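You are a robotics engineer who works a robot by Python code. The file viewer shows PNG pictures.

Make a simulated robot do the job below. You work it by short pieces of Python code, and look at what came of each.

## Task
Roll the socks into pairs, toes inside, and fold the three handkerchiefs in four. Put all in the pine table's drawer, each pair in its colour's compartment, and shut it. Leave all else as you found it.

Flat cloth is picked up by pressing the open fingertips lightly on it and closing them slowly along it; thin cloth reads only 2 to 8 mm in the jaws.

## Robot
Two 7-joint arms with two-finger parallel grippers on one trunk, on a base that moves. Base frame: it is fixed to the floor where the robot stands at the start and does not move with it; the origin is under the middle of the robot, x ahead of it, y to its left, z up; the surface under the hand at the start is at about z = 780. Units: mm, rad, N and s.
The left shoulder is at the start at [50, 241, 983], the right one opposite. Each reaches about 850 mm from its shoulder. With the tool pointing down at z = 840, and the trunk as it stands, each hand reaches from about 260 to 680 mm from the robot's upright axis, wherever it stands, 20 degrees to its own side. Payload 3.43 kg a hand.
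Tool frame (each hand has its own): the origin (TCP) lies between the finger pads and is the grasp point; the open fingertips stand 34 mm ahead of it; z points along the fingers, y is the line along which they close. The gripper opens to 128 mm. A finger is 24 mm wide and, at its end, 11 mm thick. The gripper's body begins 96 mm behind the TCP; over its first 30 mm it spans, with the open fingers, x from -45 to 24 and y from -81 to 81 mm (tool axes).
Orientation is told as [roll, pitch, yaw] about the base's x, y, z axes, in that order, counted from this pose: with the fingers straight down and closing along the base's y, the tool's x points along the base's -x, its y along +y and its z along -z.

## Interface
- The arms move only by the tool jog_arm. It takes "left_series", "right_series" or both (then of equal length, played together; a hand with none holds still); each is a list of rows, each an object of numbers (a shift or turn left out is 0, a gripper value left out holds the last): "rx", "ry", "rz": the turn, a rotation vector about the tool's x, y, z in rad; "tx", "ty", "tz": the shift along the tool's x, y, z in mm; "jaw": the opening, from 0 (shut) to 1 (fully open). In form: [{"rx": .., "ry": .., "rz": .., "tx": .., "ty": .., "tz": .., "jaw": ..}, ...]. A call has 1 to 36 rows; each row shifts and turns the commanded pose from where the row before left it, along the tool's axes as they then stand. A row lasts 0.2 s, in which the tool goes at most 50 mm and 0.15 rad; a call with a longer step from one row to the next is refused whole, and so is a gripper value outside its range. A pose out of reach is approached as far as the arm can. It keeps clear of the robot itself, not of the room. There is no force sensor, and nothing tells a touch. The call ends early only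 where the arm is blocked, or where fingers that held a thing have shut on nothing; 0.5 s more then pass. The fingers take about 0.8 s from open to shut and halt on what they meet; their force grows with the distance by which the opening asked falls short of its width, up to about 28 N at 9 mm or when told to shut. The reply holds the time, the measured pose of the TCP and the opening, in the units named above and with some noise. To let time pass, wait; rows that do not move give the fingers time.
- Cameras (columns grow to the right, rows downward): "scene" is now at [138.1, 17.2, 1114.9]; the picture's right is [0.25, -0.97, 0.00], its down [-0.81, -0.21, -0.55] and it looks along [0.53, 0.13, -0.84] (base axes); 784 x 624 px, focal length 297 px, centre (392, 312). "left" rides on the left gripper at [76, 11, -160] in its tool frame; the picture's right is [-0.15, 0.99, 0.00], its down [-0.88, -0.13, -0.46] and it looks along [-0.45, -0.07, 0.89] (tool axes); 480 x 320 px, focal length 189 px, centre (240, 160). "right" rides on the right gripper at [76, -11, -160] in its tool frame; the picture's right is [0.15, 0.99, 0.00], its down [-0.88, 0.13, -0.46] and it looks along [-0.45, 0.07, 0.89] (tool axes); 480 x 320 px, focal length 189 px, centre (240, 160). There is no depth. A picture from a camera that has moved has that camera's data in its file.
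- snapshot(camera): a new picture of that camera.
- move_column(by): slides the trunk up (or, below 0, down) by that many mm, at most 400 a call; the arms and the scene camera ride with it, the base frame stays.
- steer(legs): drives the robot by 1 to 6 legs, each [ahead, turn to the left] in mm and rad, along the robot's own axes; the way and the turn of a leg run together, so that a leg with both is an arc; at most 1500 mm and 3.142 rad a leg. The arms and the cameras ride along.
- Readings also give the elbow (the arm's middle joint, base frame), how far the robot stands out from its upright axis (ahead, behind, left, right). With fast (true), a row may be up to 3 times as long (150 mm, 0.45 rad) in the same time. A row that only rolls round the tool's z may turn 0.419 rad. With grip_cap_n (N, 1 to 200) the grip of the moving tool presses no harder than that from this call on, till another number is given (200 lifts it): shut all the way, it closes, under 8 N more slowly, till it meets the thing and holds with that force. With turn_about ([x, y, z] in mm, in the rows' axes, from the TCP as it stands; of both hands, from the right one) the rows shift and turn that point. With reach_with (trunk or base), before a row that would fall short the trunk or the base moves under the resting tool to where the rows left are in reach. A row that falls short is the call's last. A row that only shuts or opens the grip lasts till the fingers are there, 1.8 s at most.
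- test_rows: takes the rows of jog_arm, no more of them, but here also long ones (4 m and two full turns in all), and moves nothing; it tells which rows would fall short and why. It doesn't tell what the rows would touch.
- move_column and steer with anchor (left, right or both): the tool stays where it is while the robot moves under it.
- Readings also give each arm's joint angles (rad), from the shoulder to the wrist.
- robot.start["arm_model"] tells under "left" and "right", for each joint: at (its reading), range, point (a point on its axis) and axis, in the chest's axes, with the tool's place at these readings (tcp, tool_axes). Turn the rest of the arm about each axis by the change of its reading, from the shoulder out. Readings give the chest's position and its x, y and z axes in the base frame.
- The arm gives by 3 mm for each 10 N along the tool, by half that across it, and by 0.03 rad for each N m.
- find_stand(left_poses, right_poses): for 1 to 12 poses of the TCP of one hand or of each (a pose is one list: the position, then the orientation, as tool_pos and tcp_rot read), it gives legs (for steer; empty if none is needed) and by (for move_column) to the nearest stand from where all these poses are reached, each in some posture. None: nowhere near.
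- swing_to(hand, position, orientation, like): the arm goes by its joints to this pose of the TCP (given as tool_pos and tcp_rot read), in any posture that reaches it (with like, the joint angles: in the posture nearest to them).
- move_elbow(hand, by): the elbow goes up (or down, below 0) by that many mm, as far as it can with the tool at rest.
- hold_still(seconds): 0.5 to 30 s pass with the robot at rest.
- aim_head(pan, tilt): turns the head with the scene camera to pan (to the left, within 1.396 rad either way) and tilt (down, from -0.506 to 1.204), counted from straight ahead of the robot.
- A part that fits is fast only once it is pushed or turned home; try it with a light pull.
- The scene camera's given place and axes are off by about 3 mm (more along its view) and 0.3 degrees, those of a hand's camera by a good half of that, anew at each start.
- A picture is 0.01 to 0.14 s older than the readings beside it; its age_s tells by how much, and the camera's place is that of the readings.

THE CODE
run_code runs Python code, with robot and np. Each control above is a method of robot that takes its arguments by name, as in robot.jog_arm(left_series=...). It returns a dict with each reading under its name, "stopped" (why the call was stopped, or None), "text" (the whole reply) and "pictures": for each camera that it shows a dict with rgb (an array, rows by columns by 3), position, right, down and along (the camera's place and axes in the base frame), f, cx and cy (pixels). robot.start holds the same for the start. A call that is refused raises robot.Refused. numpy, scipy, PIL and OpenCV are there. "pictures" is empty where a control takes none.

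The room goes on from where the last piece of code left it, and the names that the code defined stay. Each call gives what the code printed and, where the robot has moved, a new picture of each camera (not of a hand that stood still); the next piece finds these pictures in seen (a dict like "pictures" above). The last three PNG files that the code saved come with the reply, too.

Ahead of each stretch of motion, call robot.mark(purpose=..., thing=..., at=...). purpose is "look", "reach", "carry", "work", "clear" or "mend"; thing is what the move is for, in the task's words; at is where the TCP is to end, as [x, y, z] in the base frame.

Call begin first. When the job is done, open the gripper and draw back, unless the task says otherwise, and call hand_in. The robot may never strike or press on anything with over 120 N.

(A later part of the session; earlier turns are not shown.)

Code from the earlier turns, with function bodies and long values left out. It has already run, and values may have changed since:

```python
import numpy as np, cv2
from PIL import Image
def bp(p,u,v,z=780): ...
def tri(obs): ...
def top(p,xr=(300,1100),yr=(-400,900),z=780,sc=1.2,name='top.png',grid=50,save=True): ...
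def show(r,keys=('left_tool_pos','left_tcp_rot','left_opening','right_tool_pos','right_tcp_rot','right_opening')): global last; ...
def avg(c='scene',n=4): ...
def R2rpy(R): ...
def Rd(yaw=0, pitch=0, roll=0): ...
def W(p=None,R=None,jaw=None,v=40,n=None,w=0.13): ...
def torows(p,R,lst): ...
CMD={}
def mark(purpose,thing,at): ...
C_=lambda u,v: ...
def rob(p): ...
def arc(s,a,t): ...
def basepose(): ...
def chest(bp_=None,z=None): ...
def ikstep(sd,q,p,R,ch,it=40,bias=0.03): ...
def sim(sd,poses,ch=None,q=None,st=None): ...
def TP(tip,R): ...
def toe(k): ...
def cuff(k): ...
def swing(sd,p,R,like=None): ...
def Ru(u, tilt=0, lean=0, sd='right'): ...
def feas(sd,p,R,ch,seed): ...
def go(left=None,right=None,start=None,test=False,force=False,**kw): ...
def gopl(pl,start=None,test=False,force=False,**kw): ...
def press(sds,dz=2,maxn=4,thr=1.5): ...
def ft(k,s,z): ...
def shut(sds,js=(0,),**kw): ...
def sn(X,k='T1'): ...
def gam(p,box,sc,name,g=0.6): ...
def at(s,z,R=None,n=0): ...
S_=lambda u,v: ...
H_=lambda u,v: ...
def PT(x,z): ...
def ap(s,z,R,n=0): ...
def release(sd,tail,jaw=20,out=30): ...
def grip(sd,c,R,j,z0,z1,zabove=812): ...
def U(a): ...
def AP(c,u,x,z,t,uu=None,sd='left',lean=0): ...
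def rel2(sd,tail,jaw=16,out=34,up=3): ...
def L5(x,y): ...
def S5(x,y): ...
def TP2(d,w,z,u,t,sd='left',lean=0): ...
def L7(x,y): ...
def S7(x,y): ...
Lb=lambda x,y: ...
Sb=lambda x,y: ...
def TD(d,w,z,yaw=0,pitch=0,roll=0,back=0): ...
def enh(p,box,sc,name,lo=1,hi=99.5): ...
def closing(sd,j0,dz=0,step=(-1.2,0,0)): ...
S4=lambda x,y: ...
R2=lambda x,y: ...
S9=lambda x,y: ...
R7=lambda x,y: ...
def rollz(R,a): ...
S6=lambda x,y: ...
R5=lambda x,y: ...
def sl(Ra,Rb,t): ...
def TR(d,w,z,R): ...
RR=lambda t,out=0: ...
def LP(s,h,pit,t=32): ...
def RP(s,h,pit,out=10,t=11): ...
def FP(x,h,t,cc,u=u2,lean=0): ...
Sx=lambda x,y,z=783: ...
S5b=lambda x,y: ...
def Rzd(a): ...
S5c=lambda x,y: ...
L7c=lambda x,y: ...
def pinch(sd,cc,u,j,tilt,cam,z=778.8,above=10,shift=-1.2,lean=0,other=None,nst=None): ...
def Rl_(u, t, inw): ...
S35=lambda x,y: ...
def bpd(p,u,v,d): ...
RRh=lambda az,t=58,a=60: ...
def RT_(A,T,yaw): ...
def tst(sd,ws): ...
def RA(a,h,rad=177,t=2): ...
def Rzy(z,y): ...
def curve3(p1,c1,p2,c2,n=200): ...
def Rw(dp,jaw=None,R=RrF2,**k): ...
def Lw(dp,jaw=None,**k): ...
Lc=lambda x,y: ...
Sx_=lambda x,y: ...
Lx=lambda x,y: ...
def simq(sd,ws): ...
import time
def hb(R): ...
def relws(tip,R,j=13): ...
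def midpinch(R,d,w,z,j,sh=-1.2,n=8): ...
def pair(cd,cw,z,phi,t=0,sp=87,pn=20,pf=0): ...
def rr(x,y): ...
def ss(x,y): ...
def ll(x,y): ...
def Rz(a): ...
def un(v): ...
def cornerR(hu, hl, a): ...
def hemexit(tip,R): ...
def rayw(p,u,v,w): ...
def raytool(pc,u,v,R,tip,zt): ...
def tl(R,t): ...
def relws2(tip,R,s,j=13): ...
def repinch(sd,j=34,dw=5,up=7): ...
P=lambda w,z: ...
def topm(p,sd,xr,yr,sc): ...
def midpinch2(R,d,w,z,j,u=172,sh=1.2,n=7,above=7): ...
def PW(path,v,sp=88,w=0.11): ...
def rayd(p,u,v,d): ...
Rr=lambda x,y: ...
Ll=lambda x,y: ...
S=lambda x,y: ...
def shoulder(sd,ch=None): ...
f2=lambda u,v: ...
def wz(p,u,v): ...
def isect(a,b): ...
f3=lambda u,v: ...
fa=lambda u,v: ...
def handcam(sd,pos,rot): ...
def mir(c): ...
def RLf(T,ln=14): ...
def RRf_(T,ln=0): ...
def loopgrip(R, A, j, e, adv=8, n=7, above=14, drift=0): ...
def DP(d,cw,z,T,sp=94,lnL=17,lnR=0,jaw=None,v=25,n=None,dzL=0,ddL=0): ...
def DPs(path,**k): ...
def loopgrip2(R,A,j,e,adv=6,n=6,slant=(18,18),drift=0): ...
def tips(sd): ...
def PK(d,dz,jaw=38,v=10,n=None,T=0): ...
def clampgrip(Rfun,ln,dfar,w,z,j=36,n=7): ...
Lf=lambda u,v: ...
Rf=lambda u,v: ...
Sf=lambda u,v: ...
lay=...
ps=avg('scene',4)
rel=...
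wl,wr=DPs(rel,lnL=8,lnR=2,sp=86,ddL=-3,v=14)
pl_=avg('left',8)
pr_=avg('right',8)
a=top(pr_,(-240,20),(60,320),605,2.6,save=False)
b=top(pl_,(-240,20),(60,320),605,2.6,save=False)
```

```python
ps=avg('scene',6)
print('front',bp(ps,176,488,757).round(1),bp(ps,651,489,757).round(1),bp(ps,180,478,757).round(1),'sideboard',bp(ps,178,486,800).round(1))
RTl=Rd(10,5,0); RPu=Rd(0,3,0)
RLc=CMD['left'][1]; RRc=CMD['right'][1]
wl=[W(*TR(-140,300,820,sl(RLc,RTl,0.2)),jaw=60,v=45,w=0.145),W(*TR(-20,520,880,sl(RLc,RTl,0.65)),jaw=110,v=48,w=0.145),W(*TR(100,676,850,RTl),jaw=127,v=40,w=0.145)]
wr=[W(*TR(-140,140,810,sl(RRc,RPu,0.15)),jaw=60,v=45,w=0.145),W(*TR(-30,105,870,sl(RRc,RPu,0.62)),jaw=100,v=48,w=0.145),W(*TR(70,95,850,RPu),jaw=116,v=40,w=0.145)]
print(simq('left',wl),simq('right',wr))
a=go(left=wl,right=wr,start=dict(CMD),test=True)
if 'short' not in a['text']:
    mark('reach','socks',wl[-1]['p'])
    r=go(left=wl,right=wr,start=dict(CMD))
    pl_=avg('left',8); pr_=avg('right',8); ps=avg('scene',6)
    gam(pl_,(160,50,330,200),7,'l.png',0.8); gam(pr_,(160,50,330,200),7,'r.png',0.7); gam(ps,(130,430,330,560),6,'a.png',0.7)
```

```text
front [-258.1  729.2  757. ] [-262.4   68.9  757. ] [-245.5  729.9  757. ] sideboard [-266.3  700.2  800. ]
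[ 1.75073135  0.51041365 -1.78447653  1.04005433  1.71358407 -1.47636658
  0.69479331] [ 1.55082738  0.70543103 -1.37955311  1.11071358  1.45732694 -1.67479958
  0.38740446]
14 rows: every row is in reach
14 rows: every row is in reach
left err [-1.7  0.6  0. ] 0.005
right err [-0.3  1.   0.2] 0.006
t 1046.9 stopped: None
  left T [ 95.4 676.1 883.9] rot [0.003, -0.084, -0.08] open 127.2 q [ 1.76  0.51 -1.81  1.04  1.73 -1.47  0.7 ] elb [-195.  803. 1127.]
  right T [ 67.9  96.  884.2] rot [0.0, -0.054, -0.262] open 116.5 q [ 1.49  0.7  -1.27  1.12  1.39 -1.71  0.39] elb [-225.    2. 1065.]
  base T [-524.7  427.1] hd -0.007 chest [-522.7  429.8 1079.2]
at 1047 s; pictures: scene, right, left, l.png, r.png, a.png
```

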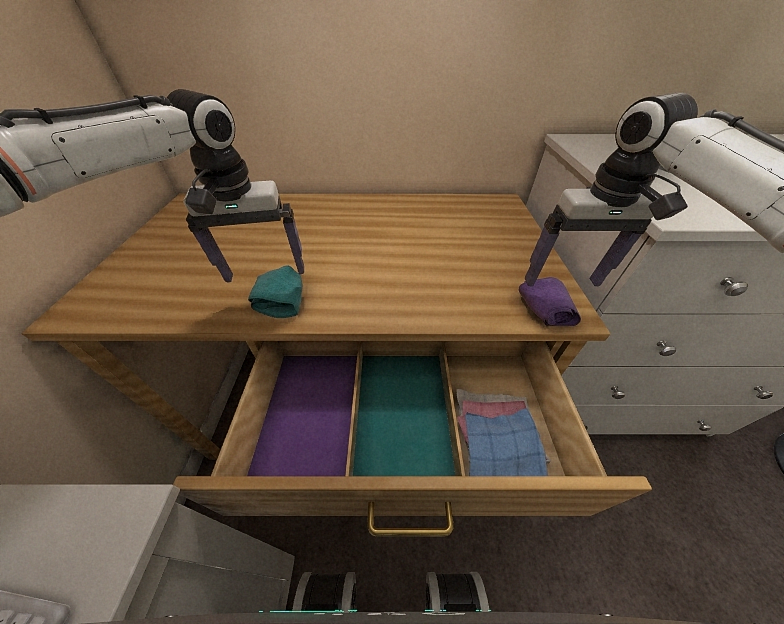

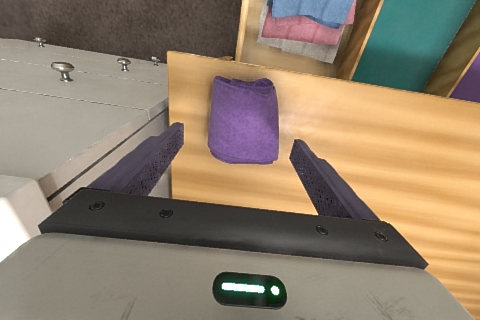

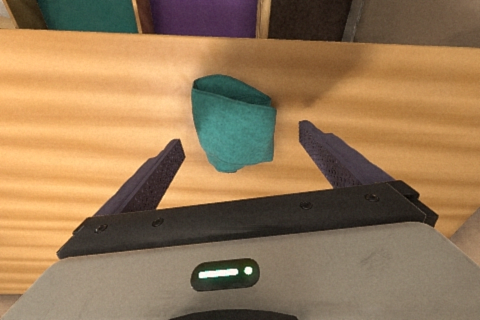

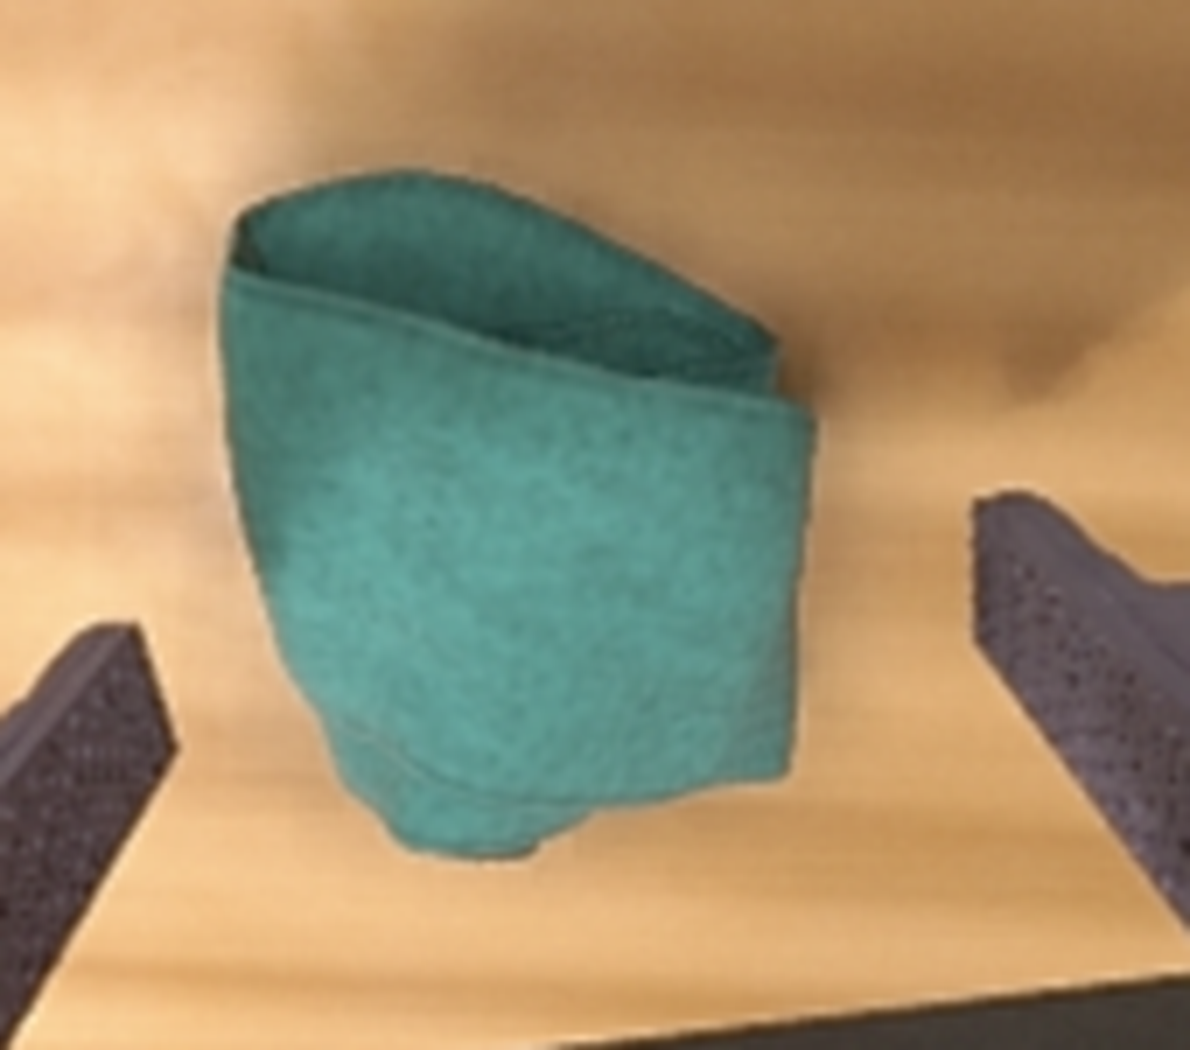

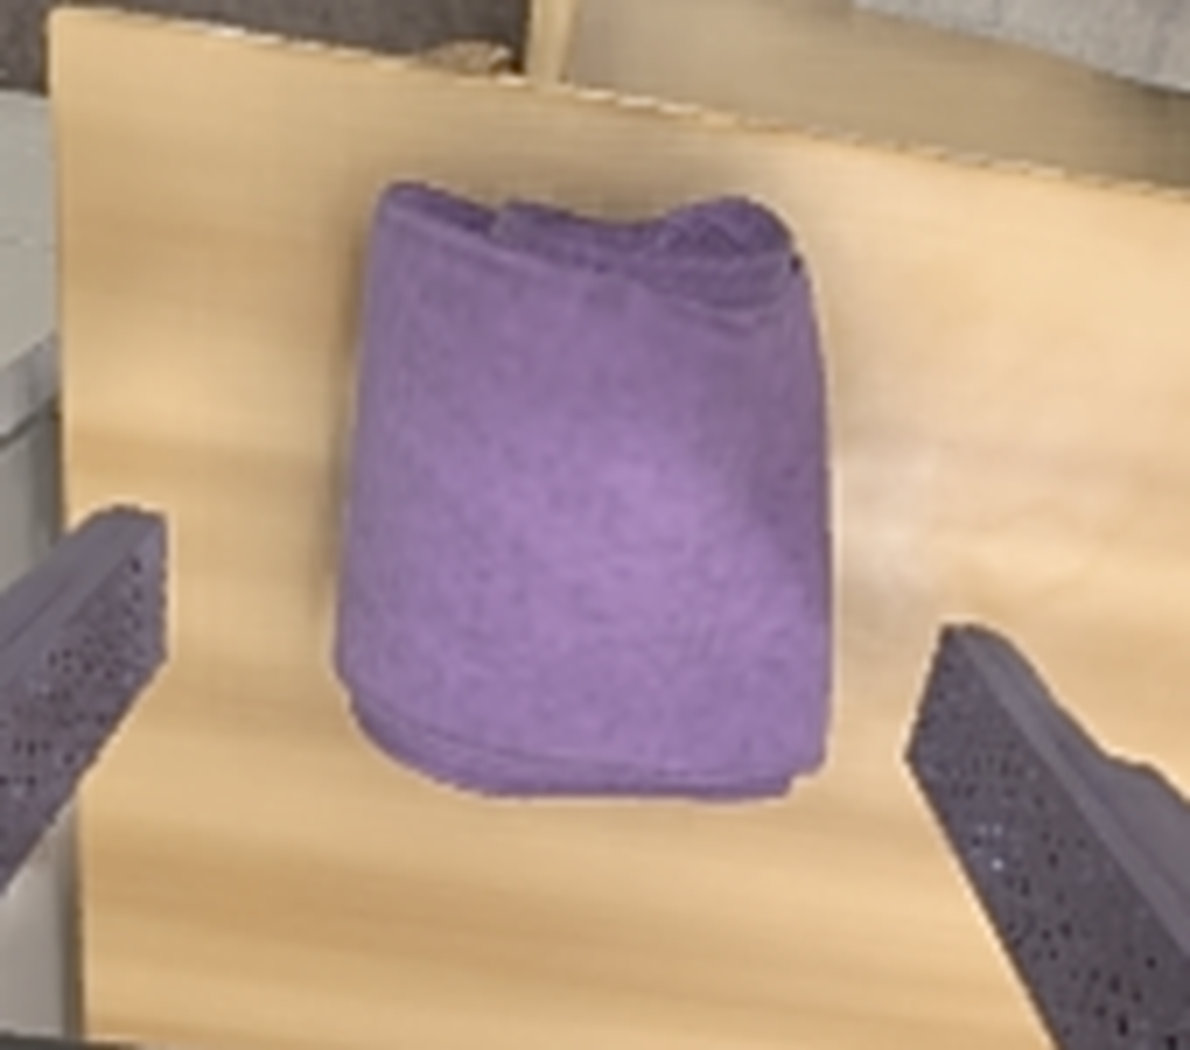

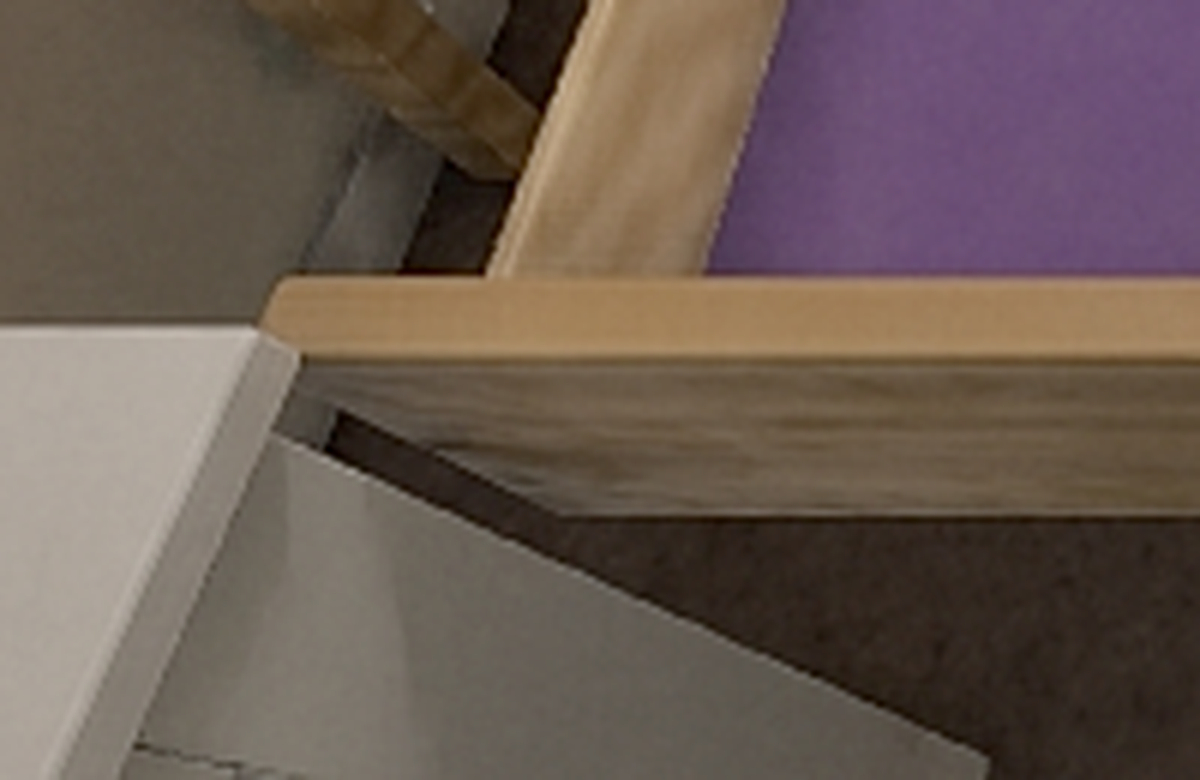

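```python
ps=avg('scene',12)
enh(ps,(240,258,315,326),11,'a.png'); enh(ps,(512,268,588,334),11,'b.png')
a=top(pl_,(0,220),(590,770),800,3.5,save=False); b=top(pr_,(0,220),(10,190),800,3.5,save=False); Image.fromarray(np.hstack([a,b])).save('t.png')
```

```text
at 1047 s; pictures: a.png, b.png, t.png
```

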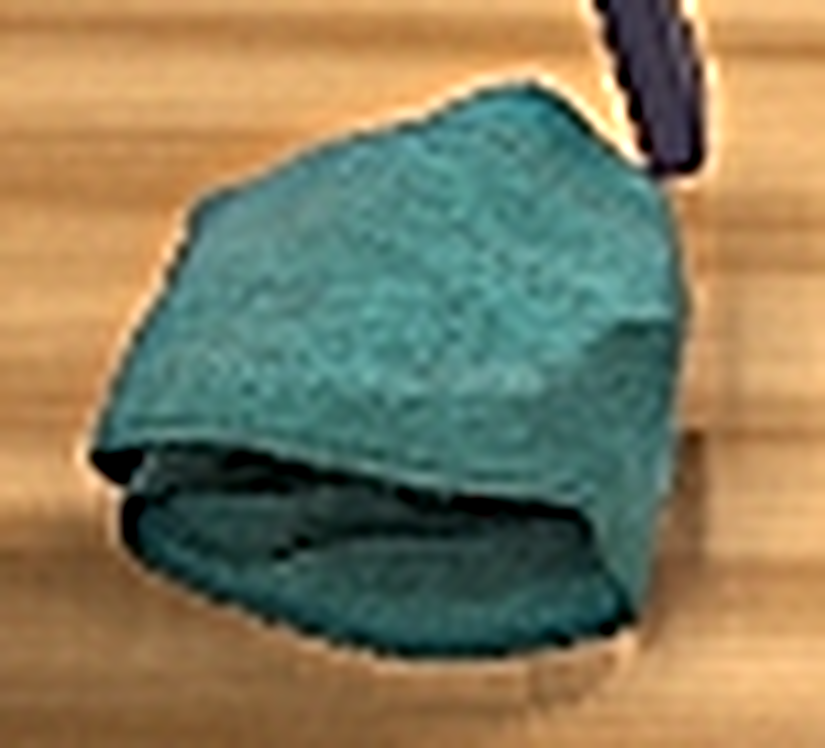

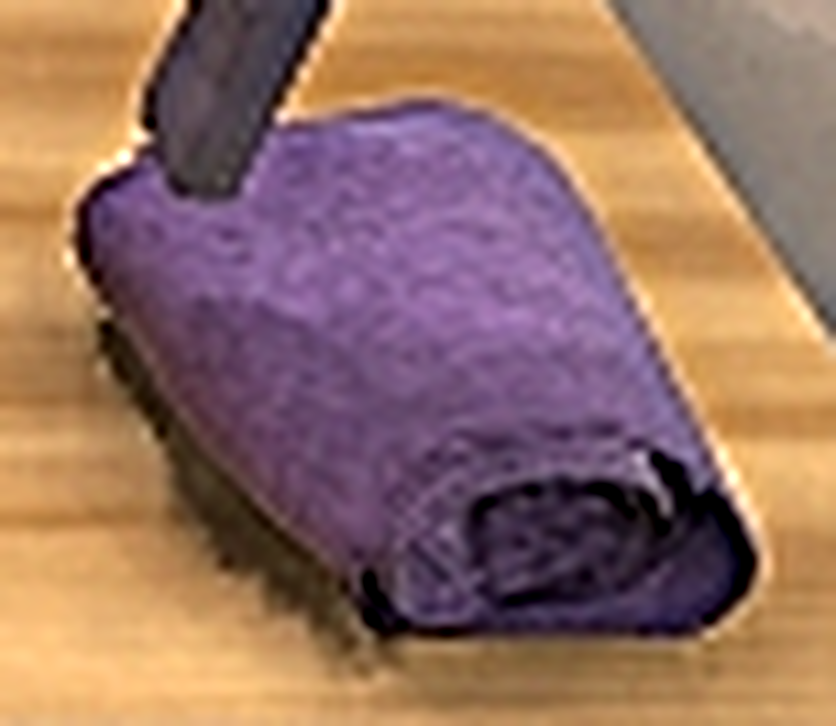

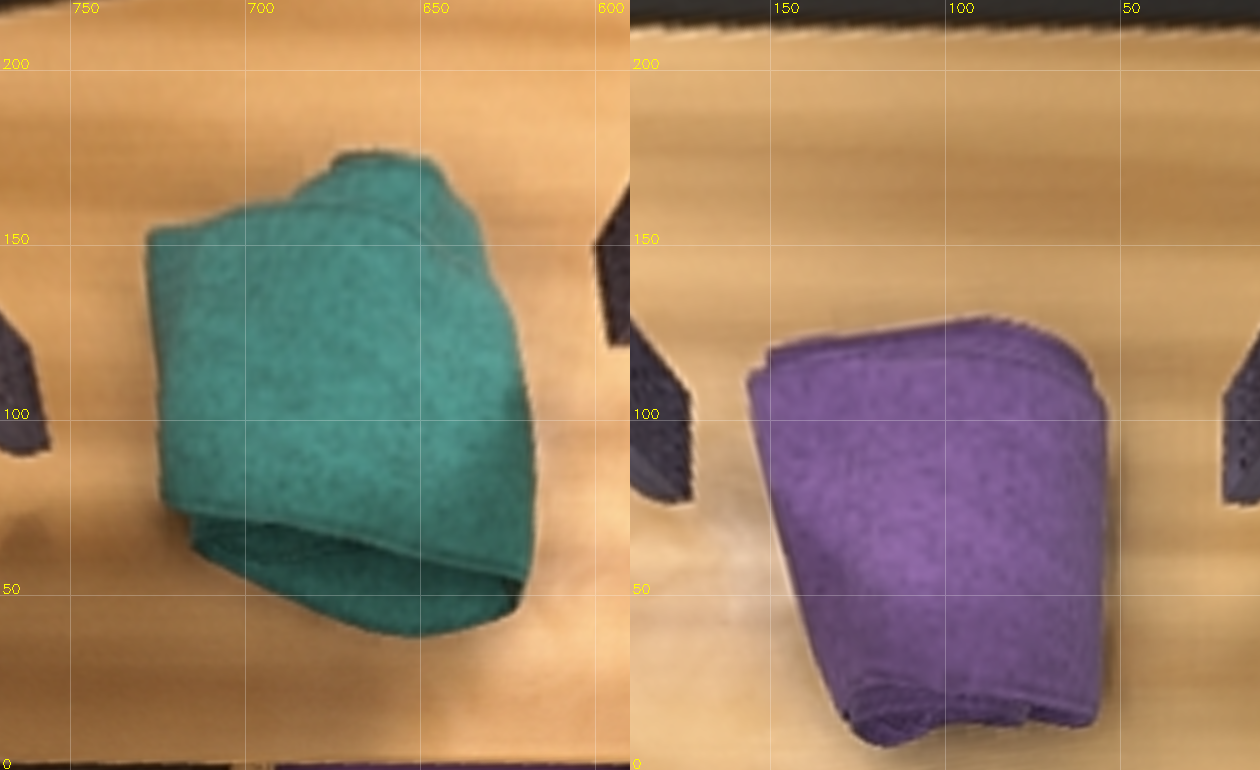

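```python
def rollgrip(R,d,w,j0,width,n=10,z0=786,k=0.34):
    ws=[W(*TR(d,w,z0+30,R),jaw=j0,v=18),W(*TR(d,w,z0,R),jaw=j0,v=10)]
    js=list(np.linspace(j0,14,n+1))
    for i in range(1,n+1):
        jp=js[i-1]; z=z0+max(k*(width-max(jp,25)),0)
        ws.append(W(*TR(d+0.6*i*0,w,z+0.1*i,R),jaw=js[i],n=1))
    ws.append(W(*TR(d,w,z+3,R),jaw=0,n=1)); ws.append(W(*TR(d,w,z+4.5,R),jaw=0,n=1))
    return ws
RTl=Rd(8,4,0); RPu=Rd(6,0,0)
wl=rollgrip(RTl,110,673,122,104); wr=rollgrip(RPu,68,102,112,91)
mark('reach','socks',wl[1]['p'])
r=go(left=wl,right=wr,start=dict(CMD),grip_cap_n=8)
pl_=avg('left',8); pr_=avg('right',8); ps=avg('scene',8)
gam(pl_,(160,40,330,200),6,'l.png',0.7); gam(pr_,(160,40,330,200),6,'r.png',0.6)
a=np.hstack([ps['rgb'][240:335,225:320],ps['rgb'][240:335,510:605]]); a=(255*(a/255.)**0.7).astype(np.uint8); Image.fromarray(a).resize((1520,760),Image.LANCZOS).save('a.png')
```

```text
17 rows: every row is in reach
left err [-1.1  0.2  0.1] 0.008
right err [0.  1.  0.7] 0.005
t 1052.6 stopped: None
  left T [106.5 672.9 851.4] rot [0.007, -0.066, -0.119] open 64.4 q [ 1.69  0.45 -1.81  0.94  1.73 -1.43  0.61] elb [-185.  787. 1109.]
  right T [ 68.  103.  847.6] rot [0.005, 0.0, -0.152] open 56.4 q [ 1.45  0.65 -1.31  1.04  1.4  -1.68  0.26] elb [-218.   13. 1054.]
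  base T [-524.6  427.1] hd -0.007 chest [-522.4  429.9 1079.6]
at 1054 s; pictures: scene, right, left, l.png, r.png, a.png
```

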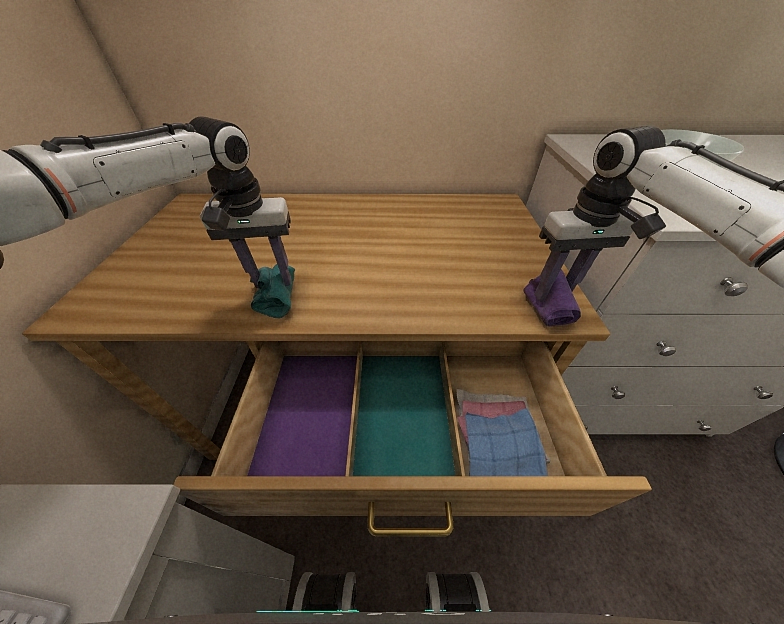

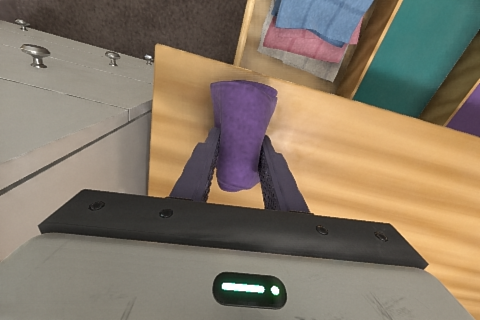

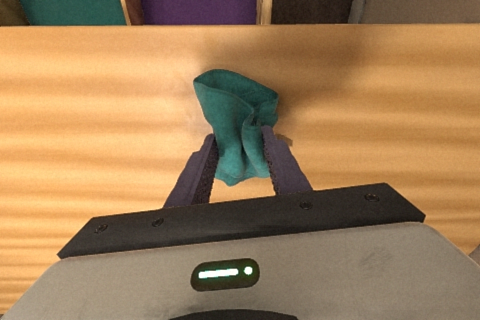

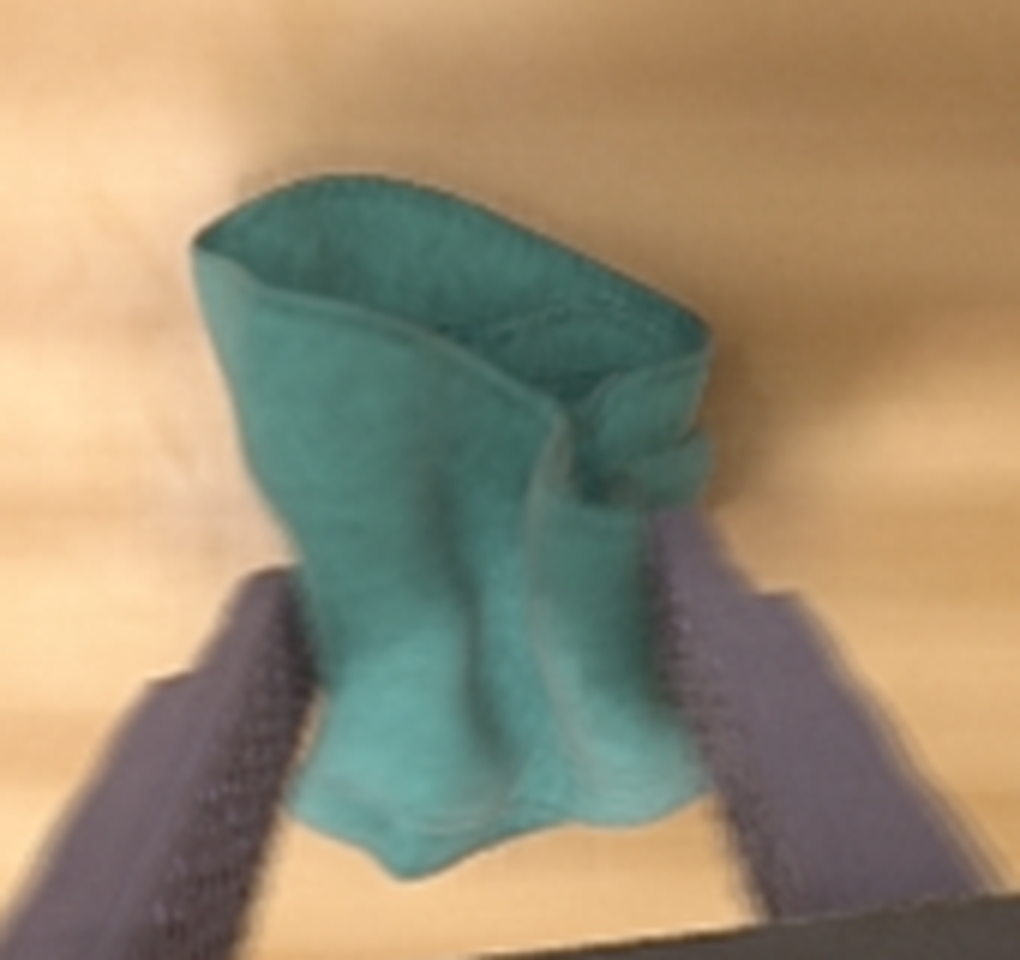

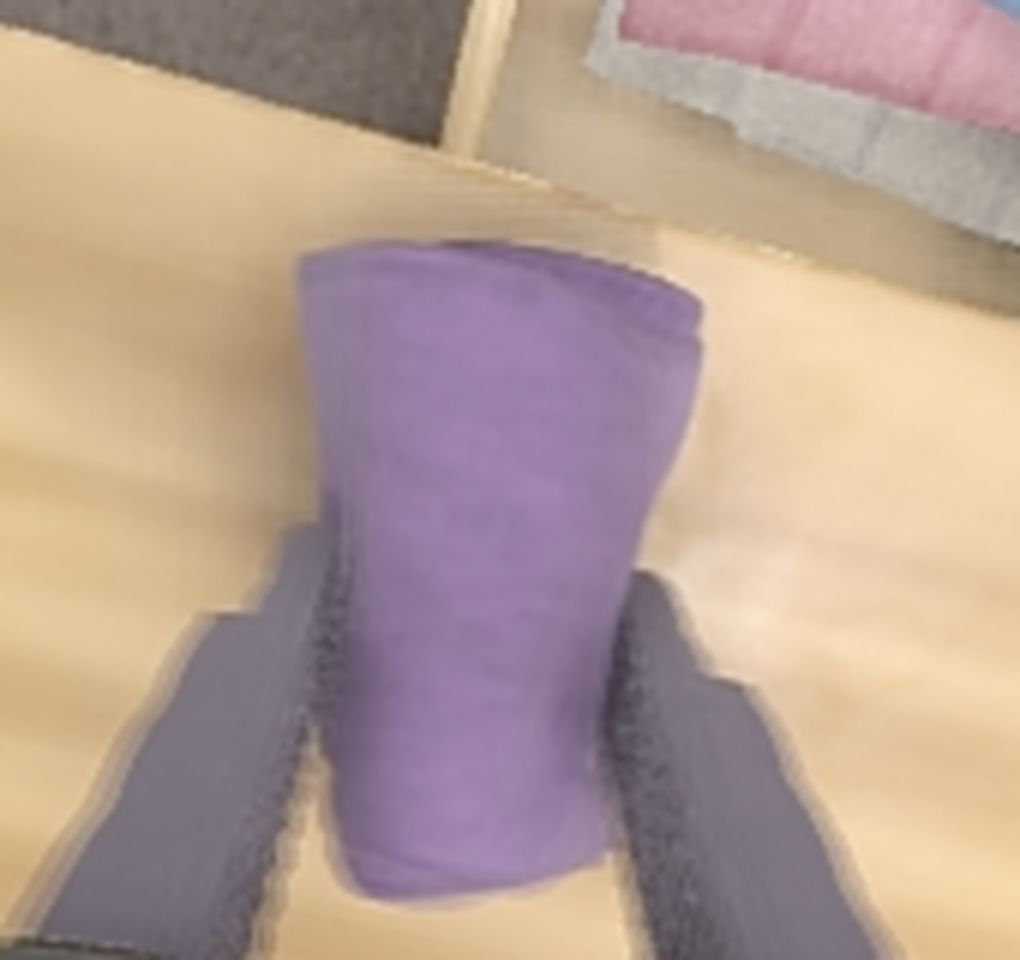

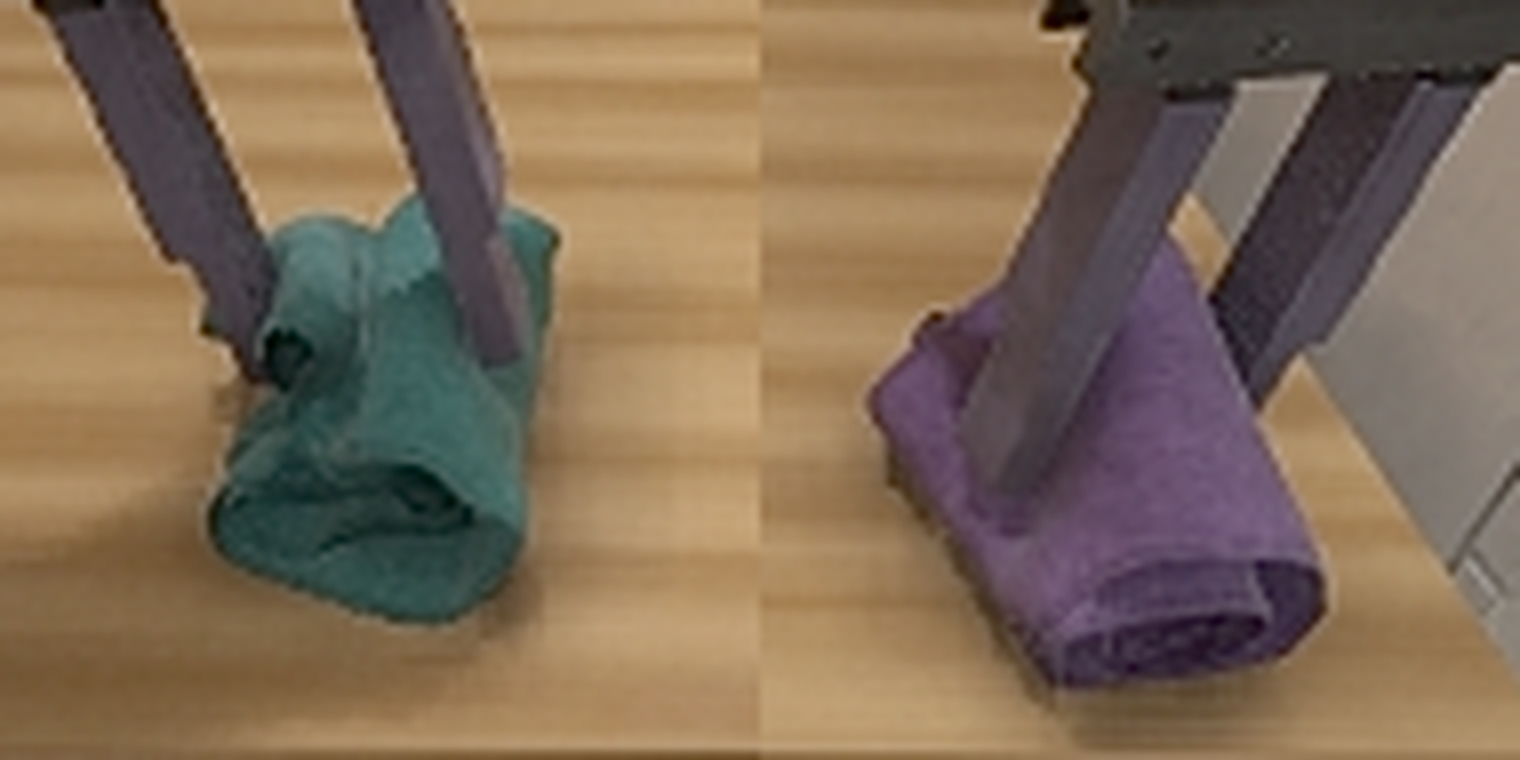

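```python
r=robot.hold_still(seconds=0.5); show(r)
pl_=avg('left',6); pr_=avg('right',6); ps=avg('scene',8)
gam(pl_,(160,40,330,200),6,'l.png',0.7); gam(pr_,(160,40,330,200),6,'r.png',0.6)
a=np.hstack([ps['rgb'][240:335,225:320],ps['rgb'][240:335,510:605]]); a=(255*(a/255.)**0.7).astype(np.uint8); Image.fromarray(a).resize((1520,760),Image.LANCZOS).save('a.png')
```

```text
t 1054.3 stopped: None
  left T [106.5 672.9 851.4] rot [0.007, -0.068, -0.119] open 38.4 q [ 1.69  0.45 -1.81  0.94  1.73 -1.43  0.61] elb [-185.  787. 1109.]
  right T [ 68.  103.  847.6] rot [0.005, 0.0, -0.152] open 30.8 q [ 1.45  0.65 -1.31  1.04  1.4  -1.68  0.26] elb [-218.   14. 1054.]
  base T [-524.6  427.1] hd -0.007 chest [-522.5  429.9 1079.6]
at 1056 s; pictures: scene, right, left, l.png, r.png, a.png
```

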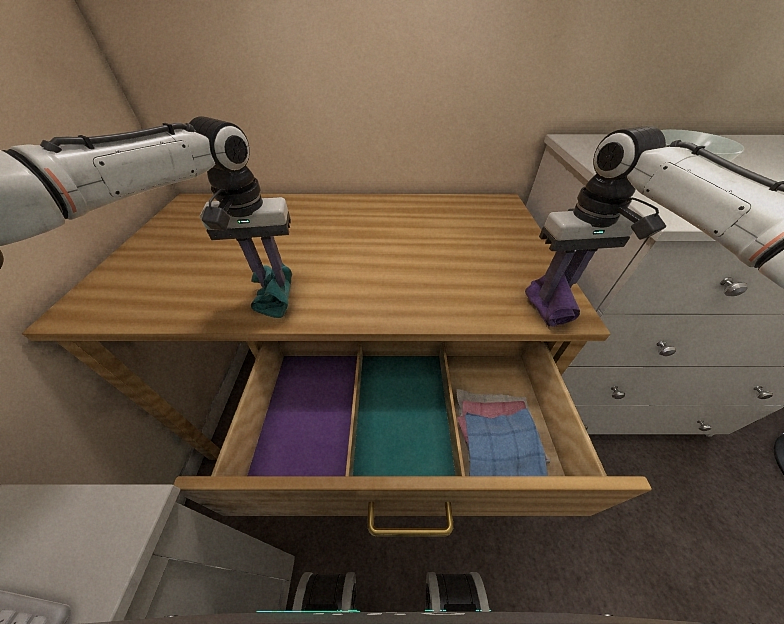

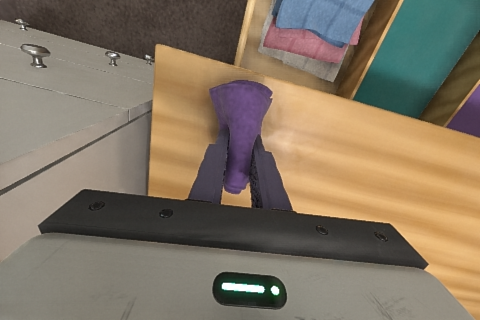

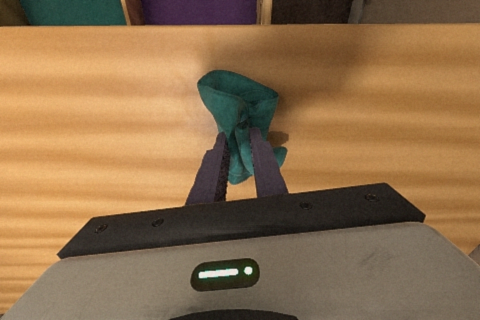

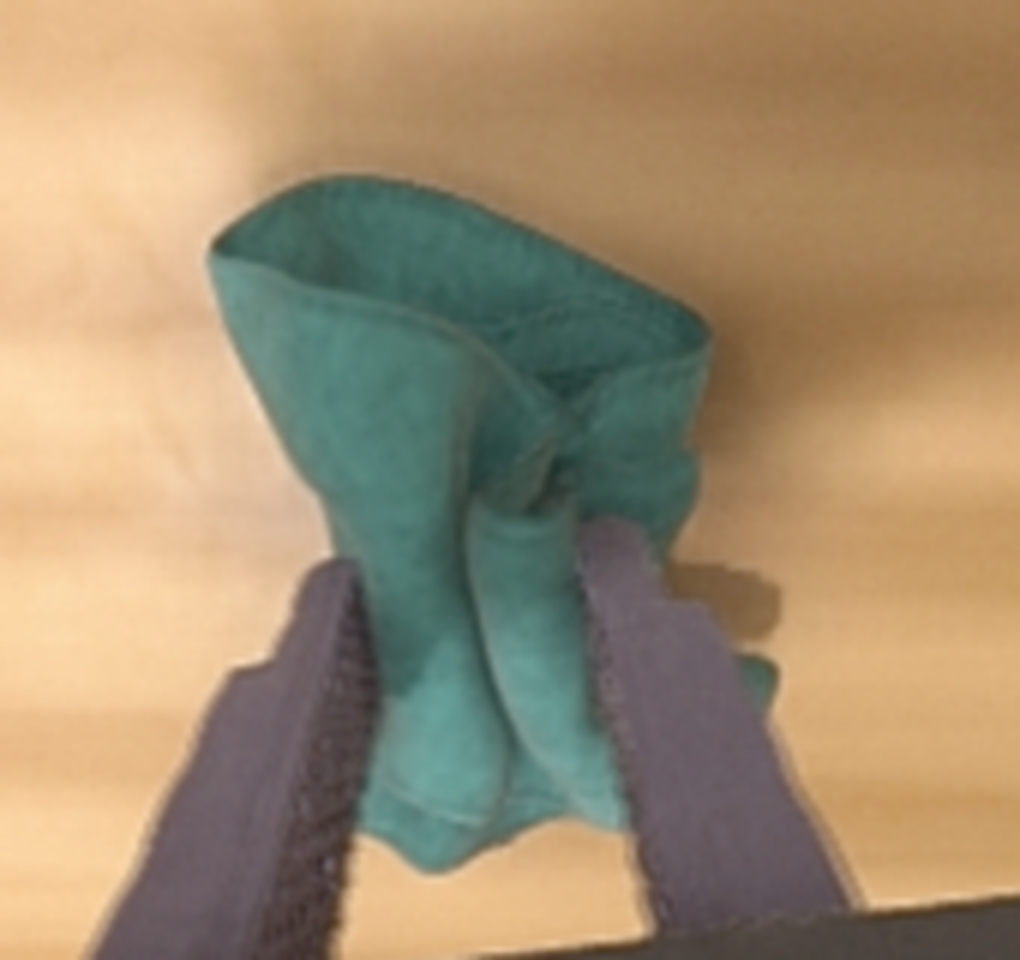

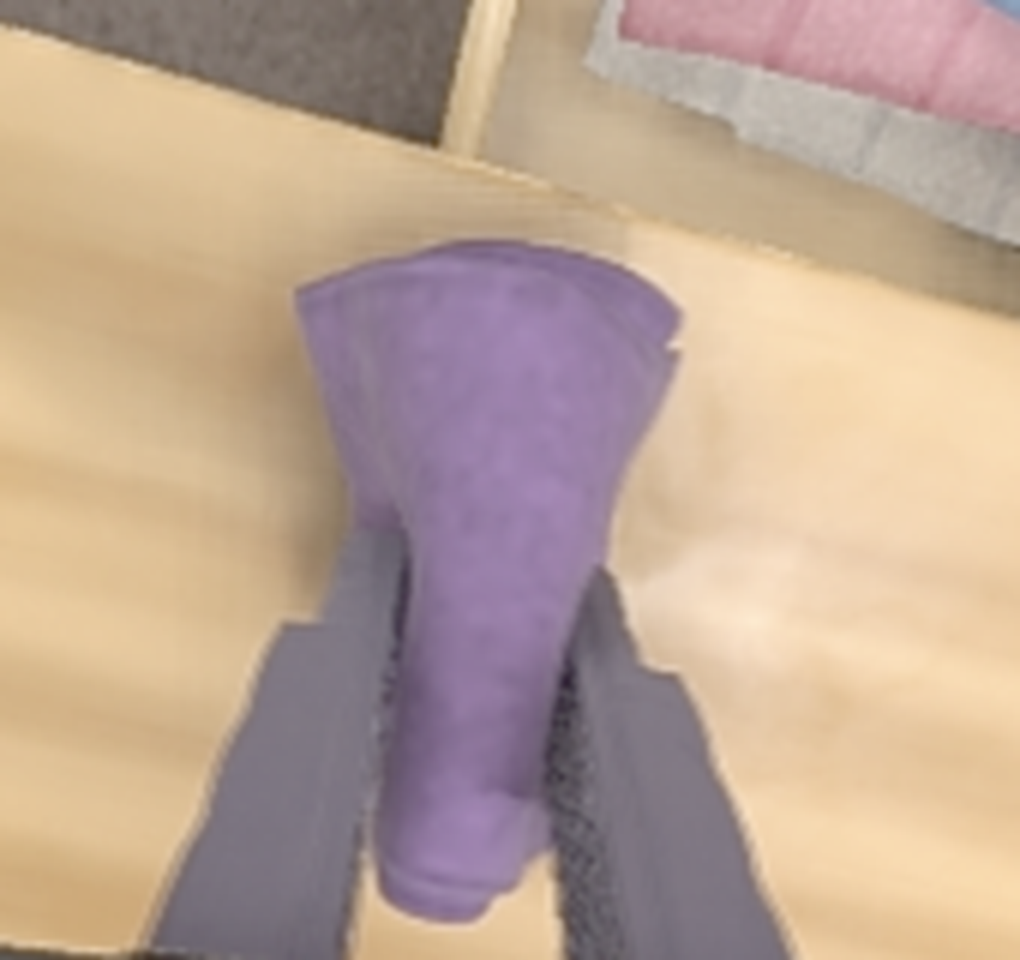

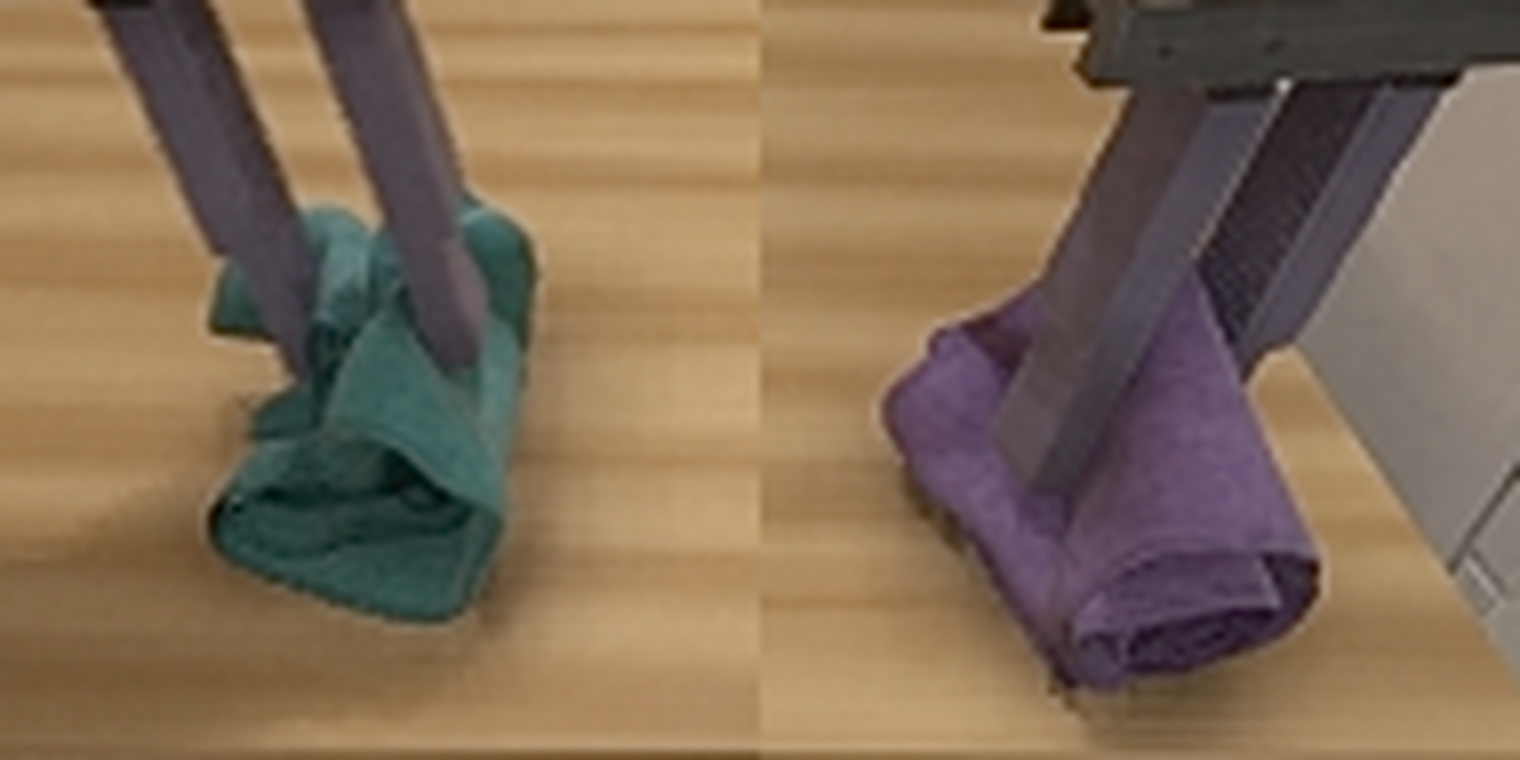

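```python
r=robot.hold_still(seconds=0.5); show(r)
pl_=avg('left',8); pr_=avg('right',8); ps=avg('scene',8)
gam(pl_,(180,55,310,195),7,'l.png',0.6); gam(pr_,(180,60,310,200),7,'r.png',0.6)
a=np.hstack([ps['rgb'][250:330,235:315],ps['rgb'][255:335,515:595]]); a=(255*(a/255.)**0.6).astype(np.uint8); Image.fromarray(a).resize((1520,760),Image.LANCZOS).save('a.png')
```

```text
t 1056.5 stopped: None
  left T [106.6 672.8 851.7] rot [0.005, -0.068, -0.12] open 21.1 q [ 1.69  0.45 -1.81  0.94  1.73 -1.43  0.61] elb [-185.  787. 1109.]
  right T [ 67.9 102.7 847. ] rot [0.005, 0.0, -0.15] open 20.7 q [ 1.45  0.65 -1.31  1.04  1.4  -1.68  0.26] elb [-218.   13. 1053.]
  base T [-524.6  427.1] hd -0.007 chest [-522.5  429.9 1079.6]
at 1057 s; pictures: scene, l.png, r.png, a.png
```

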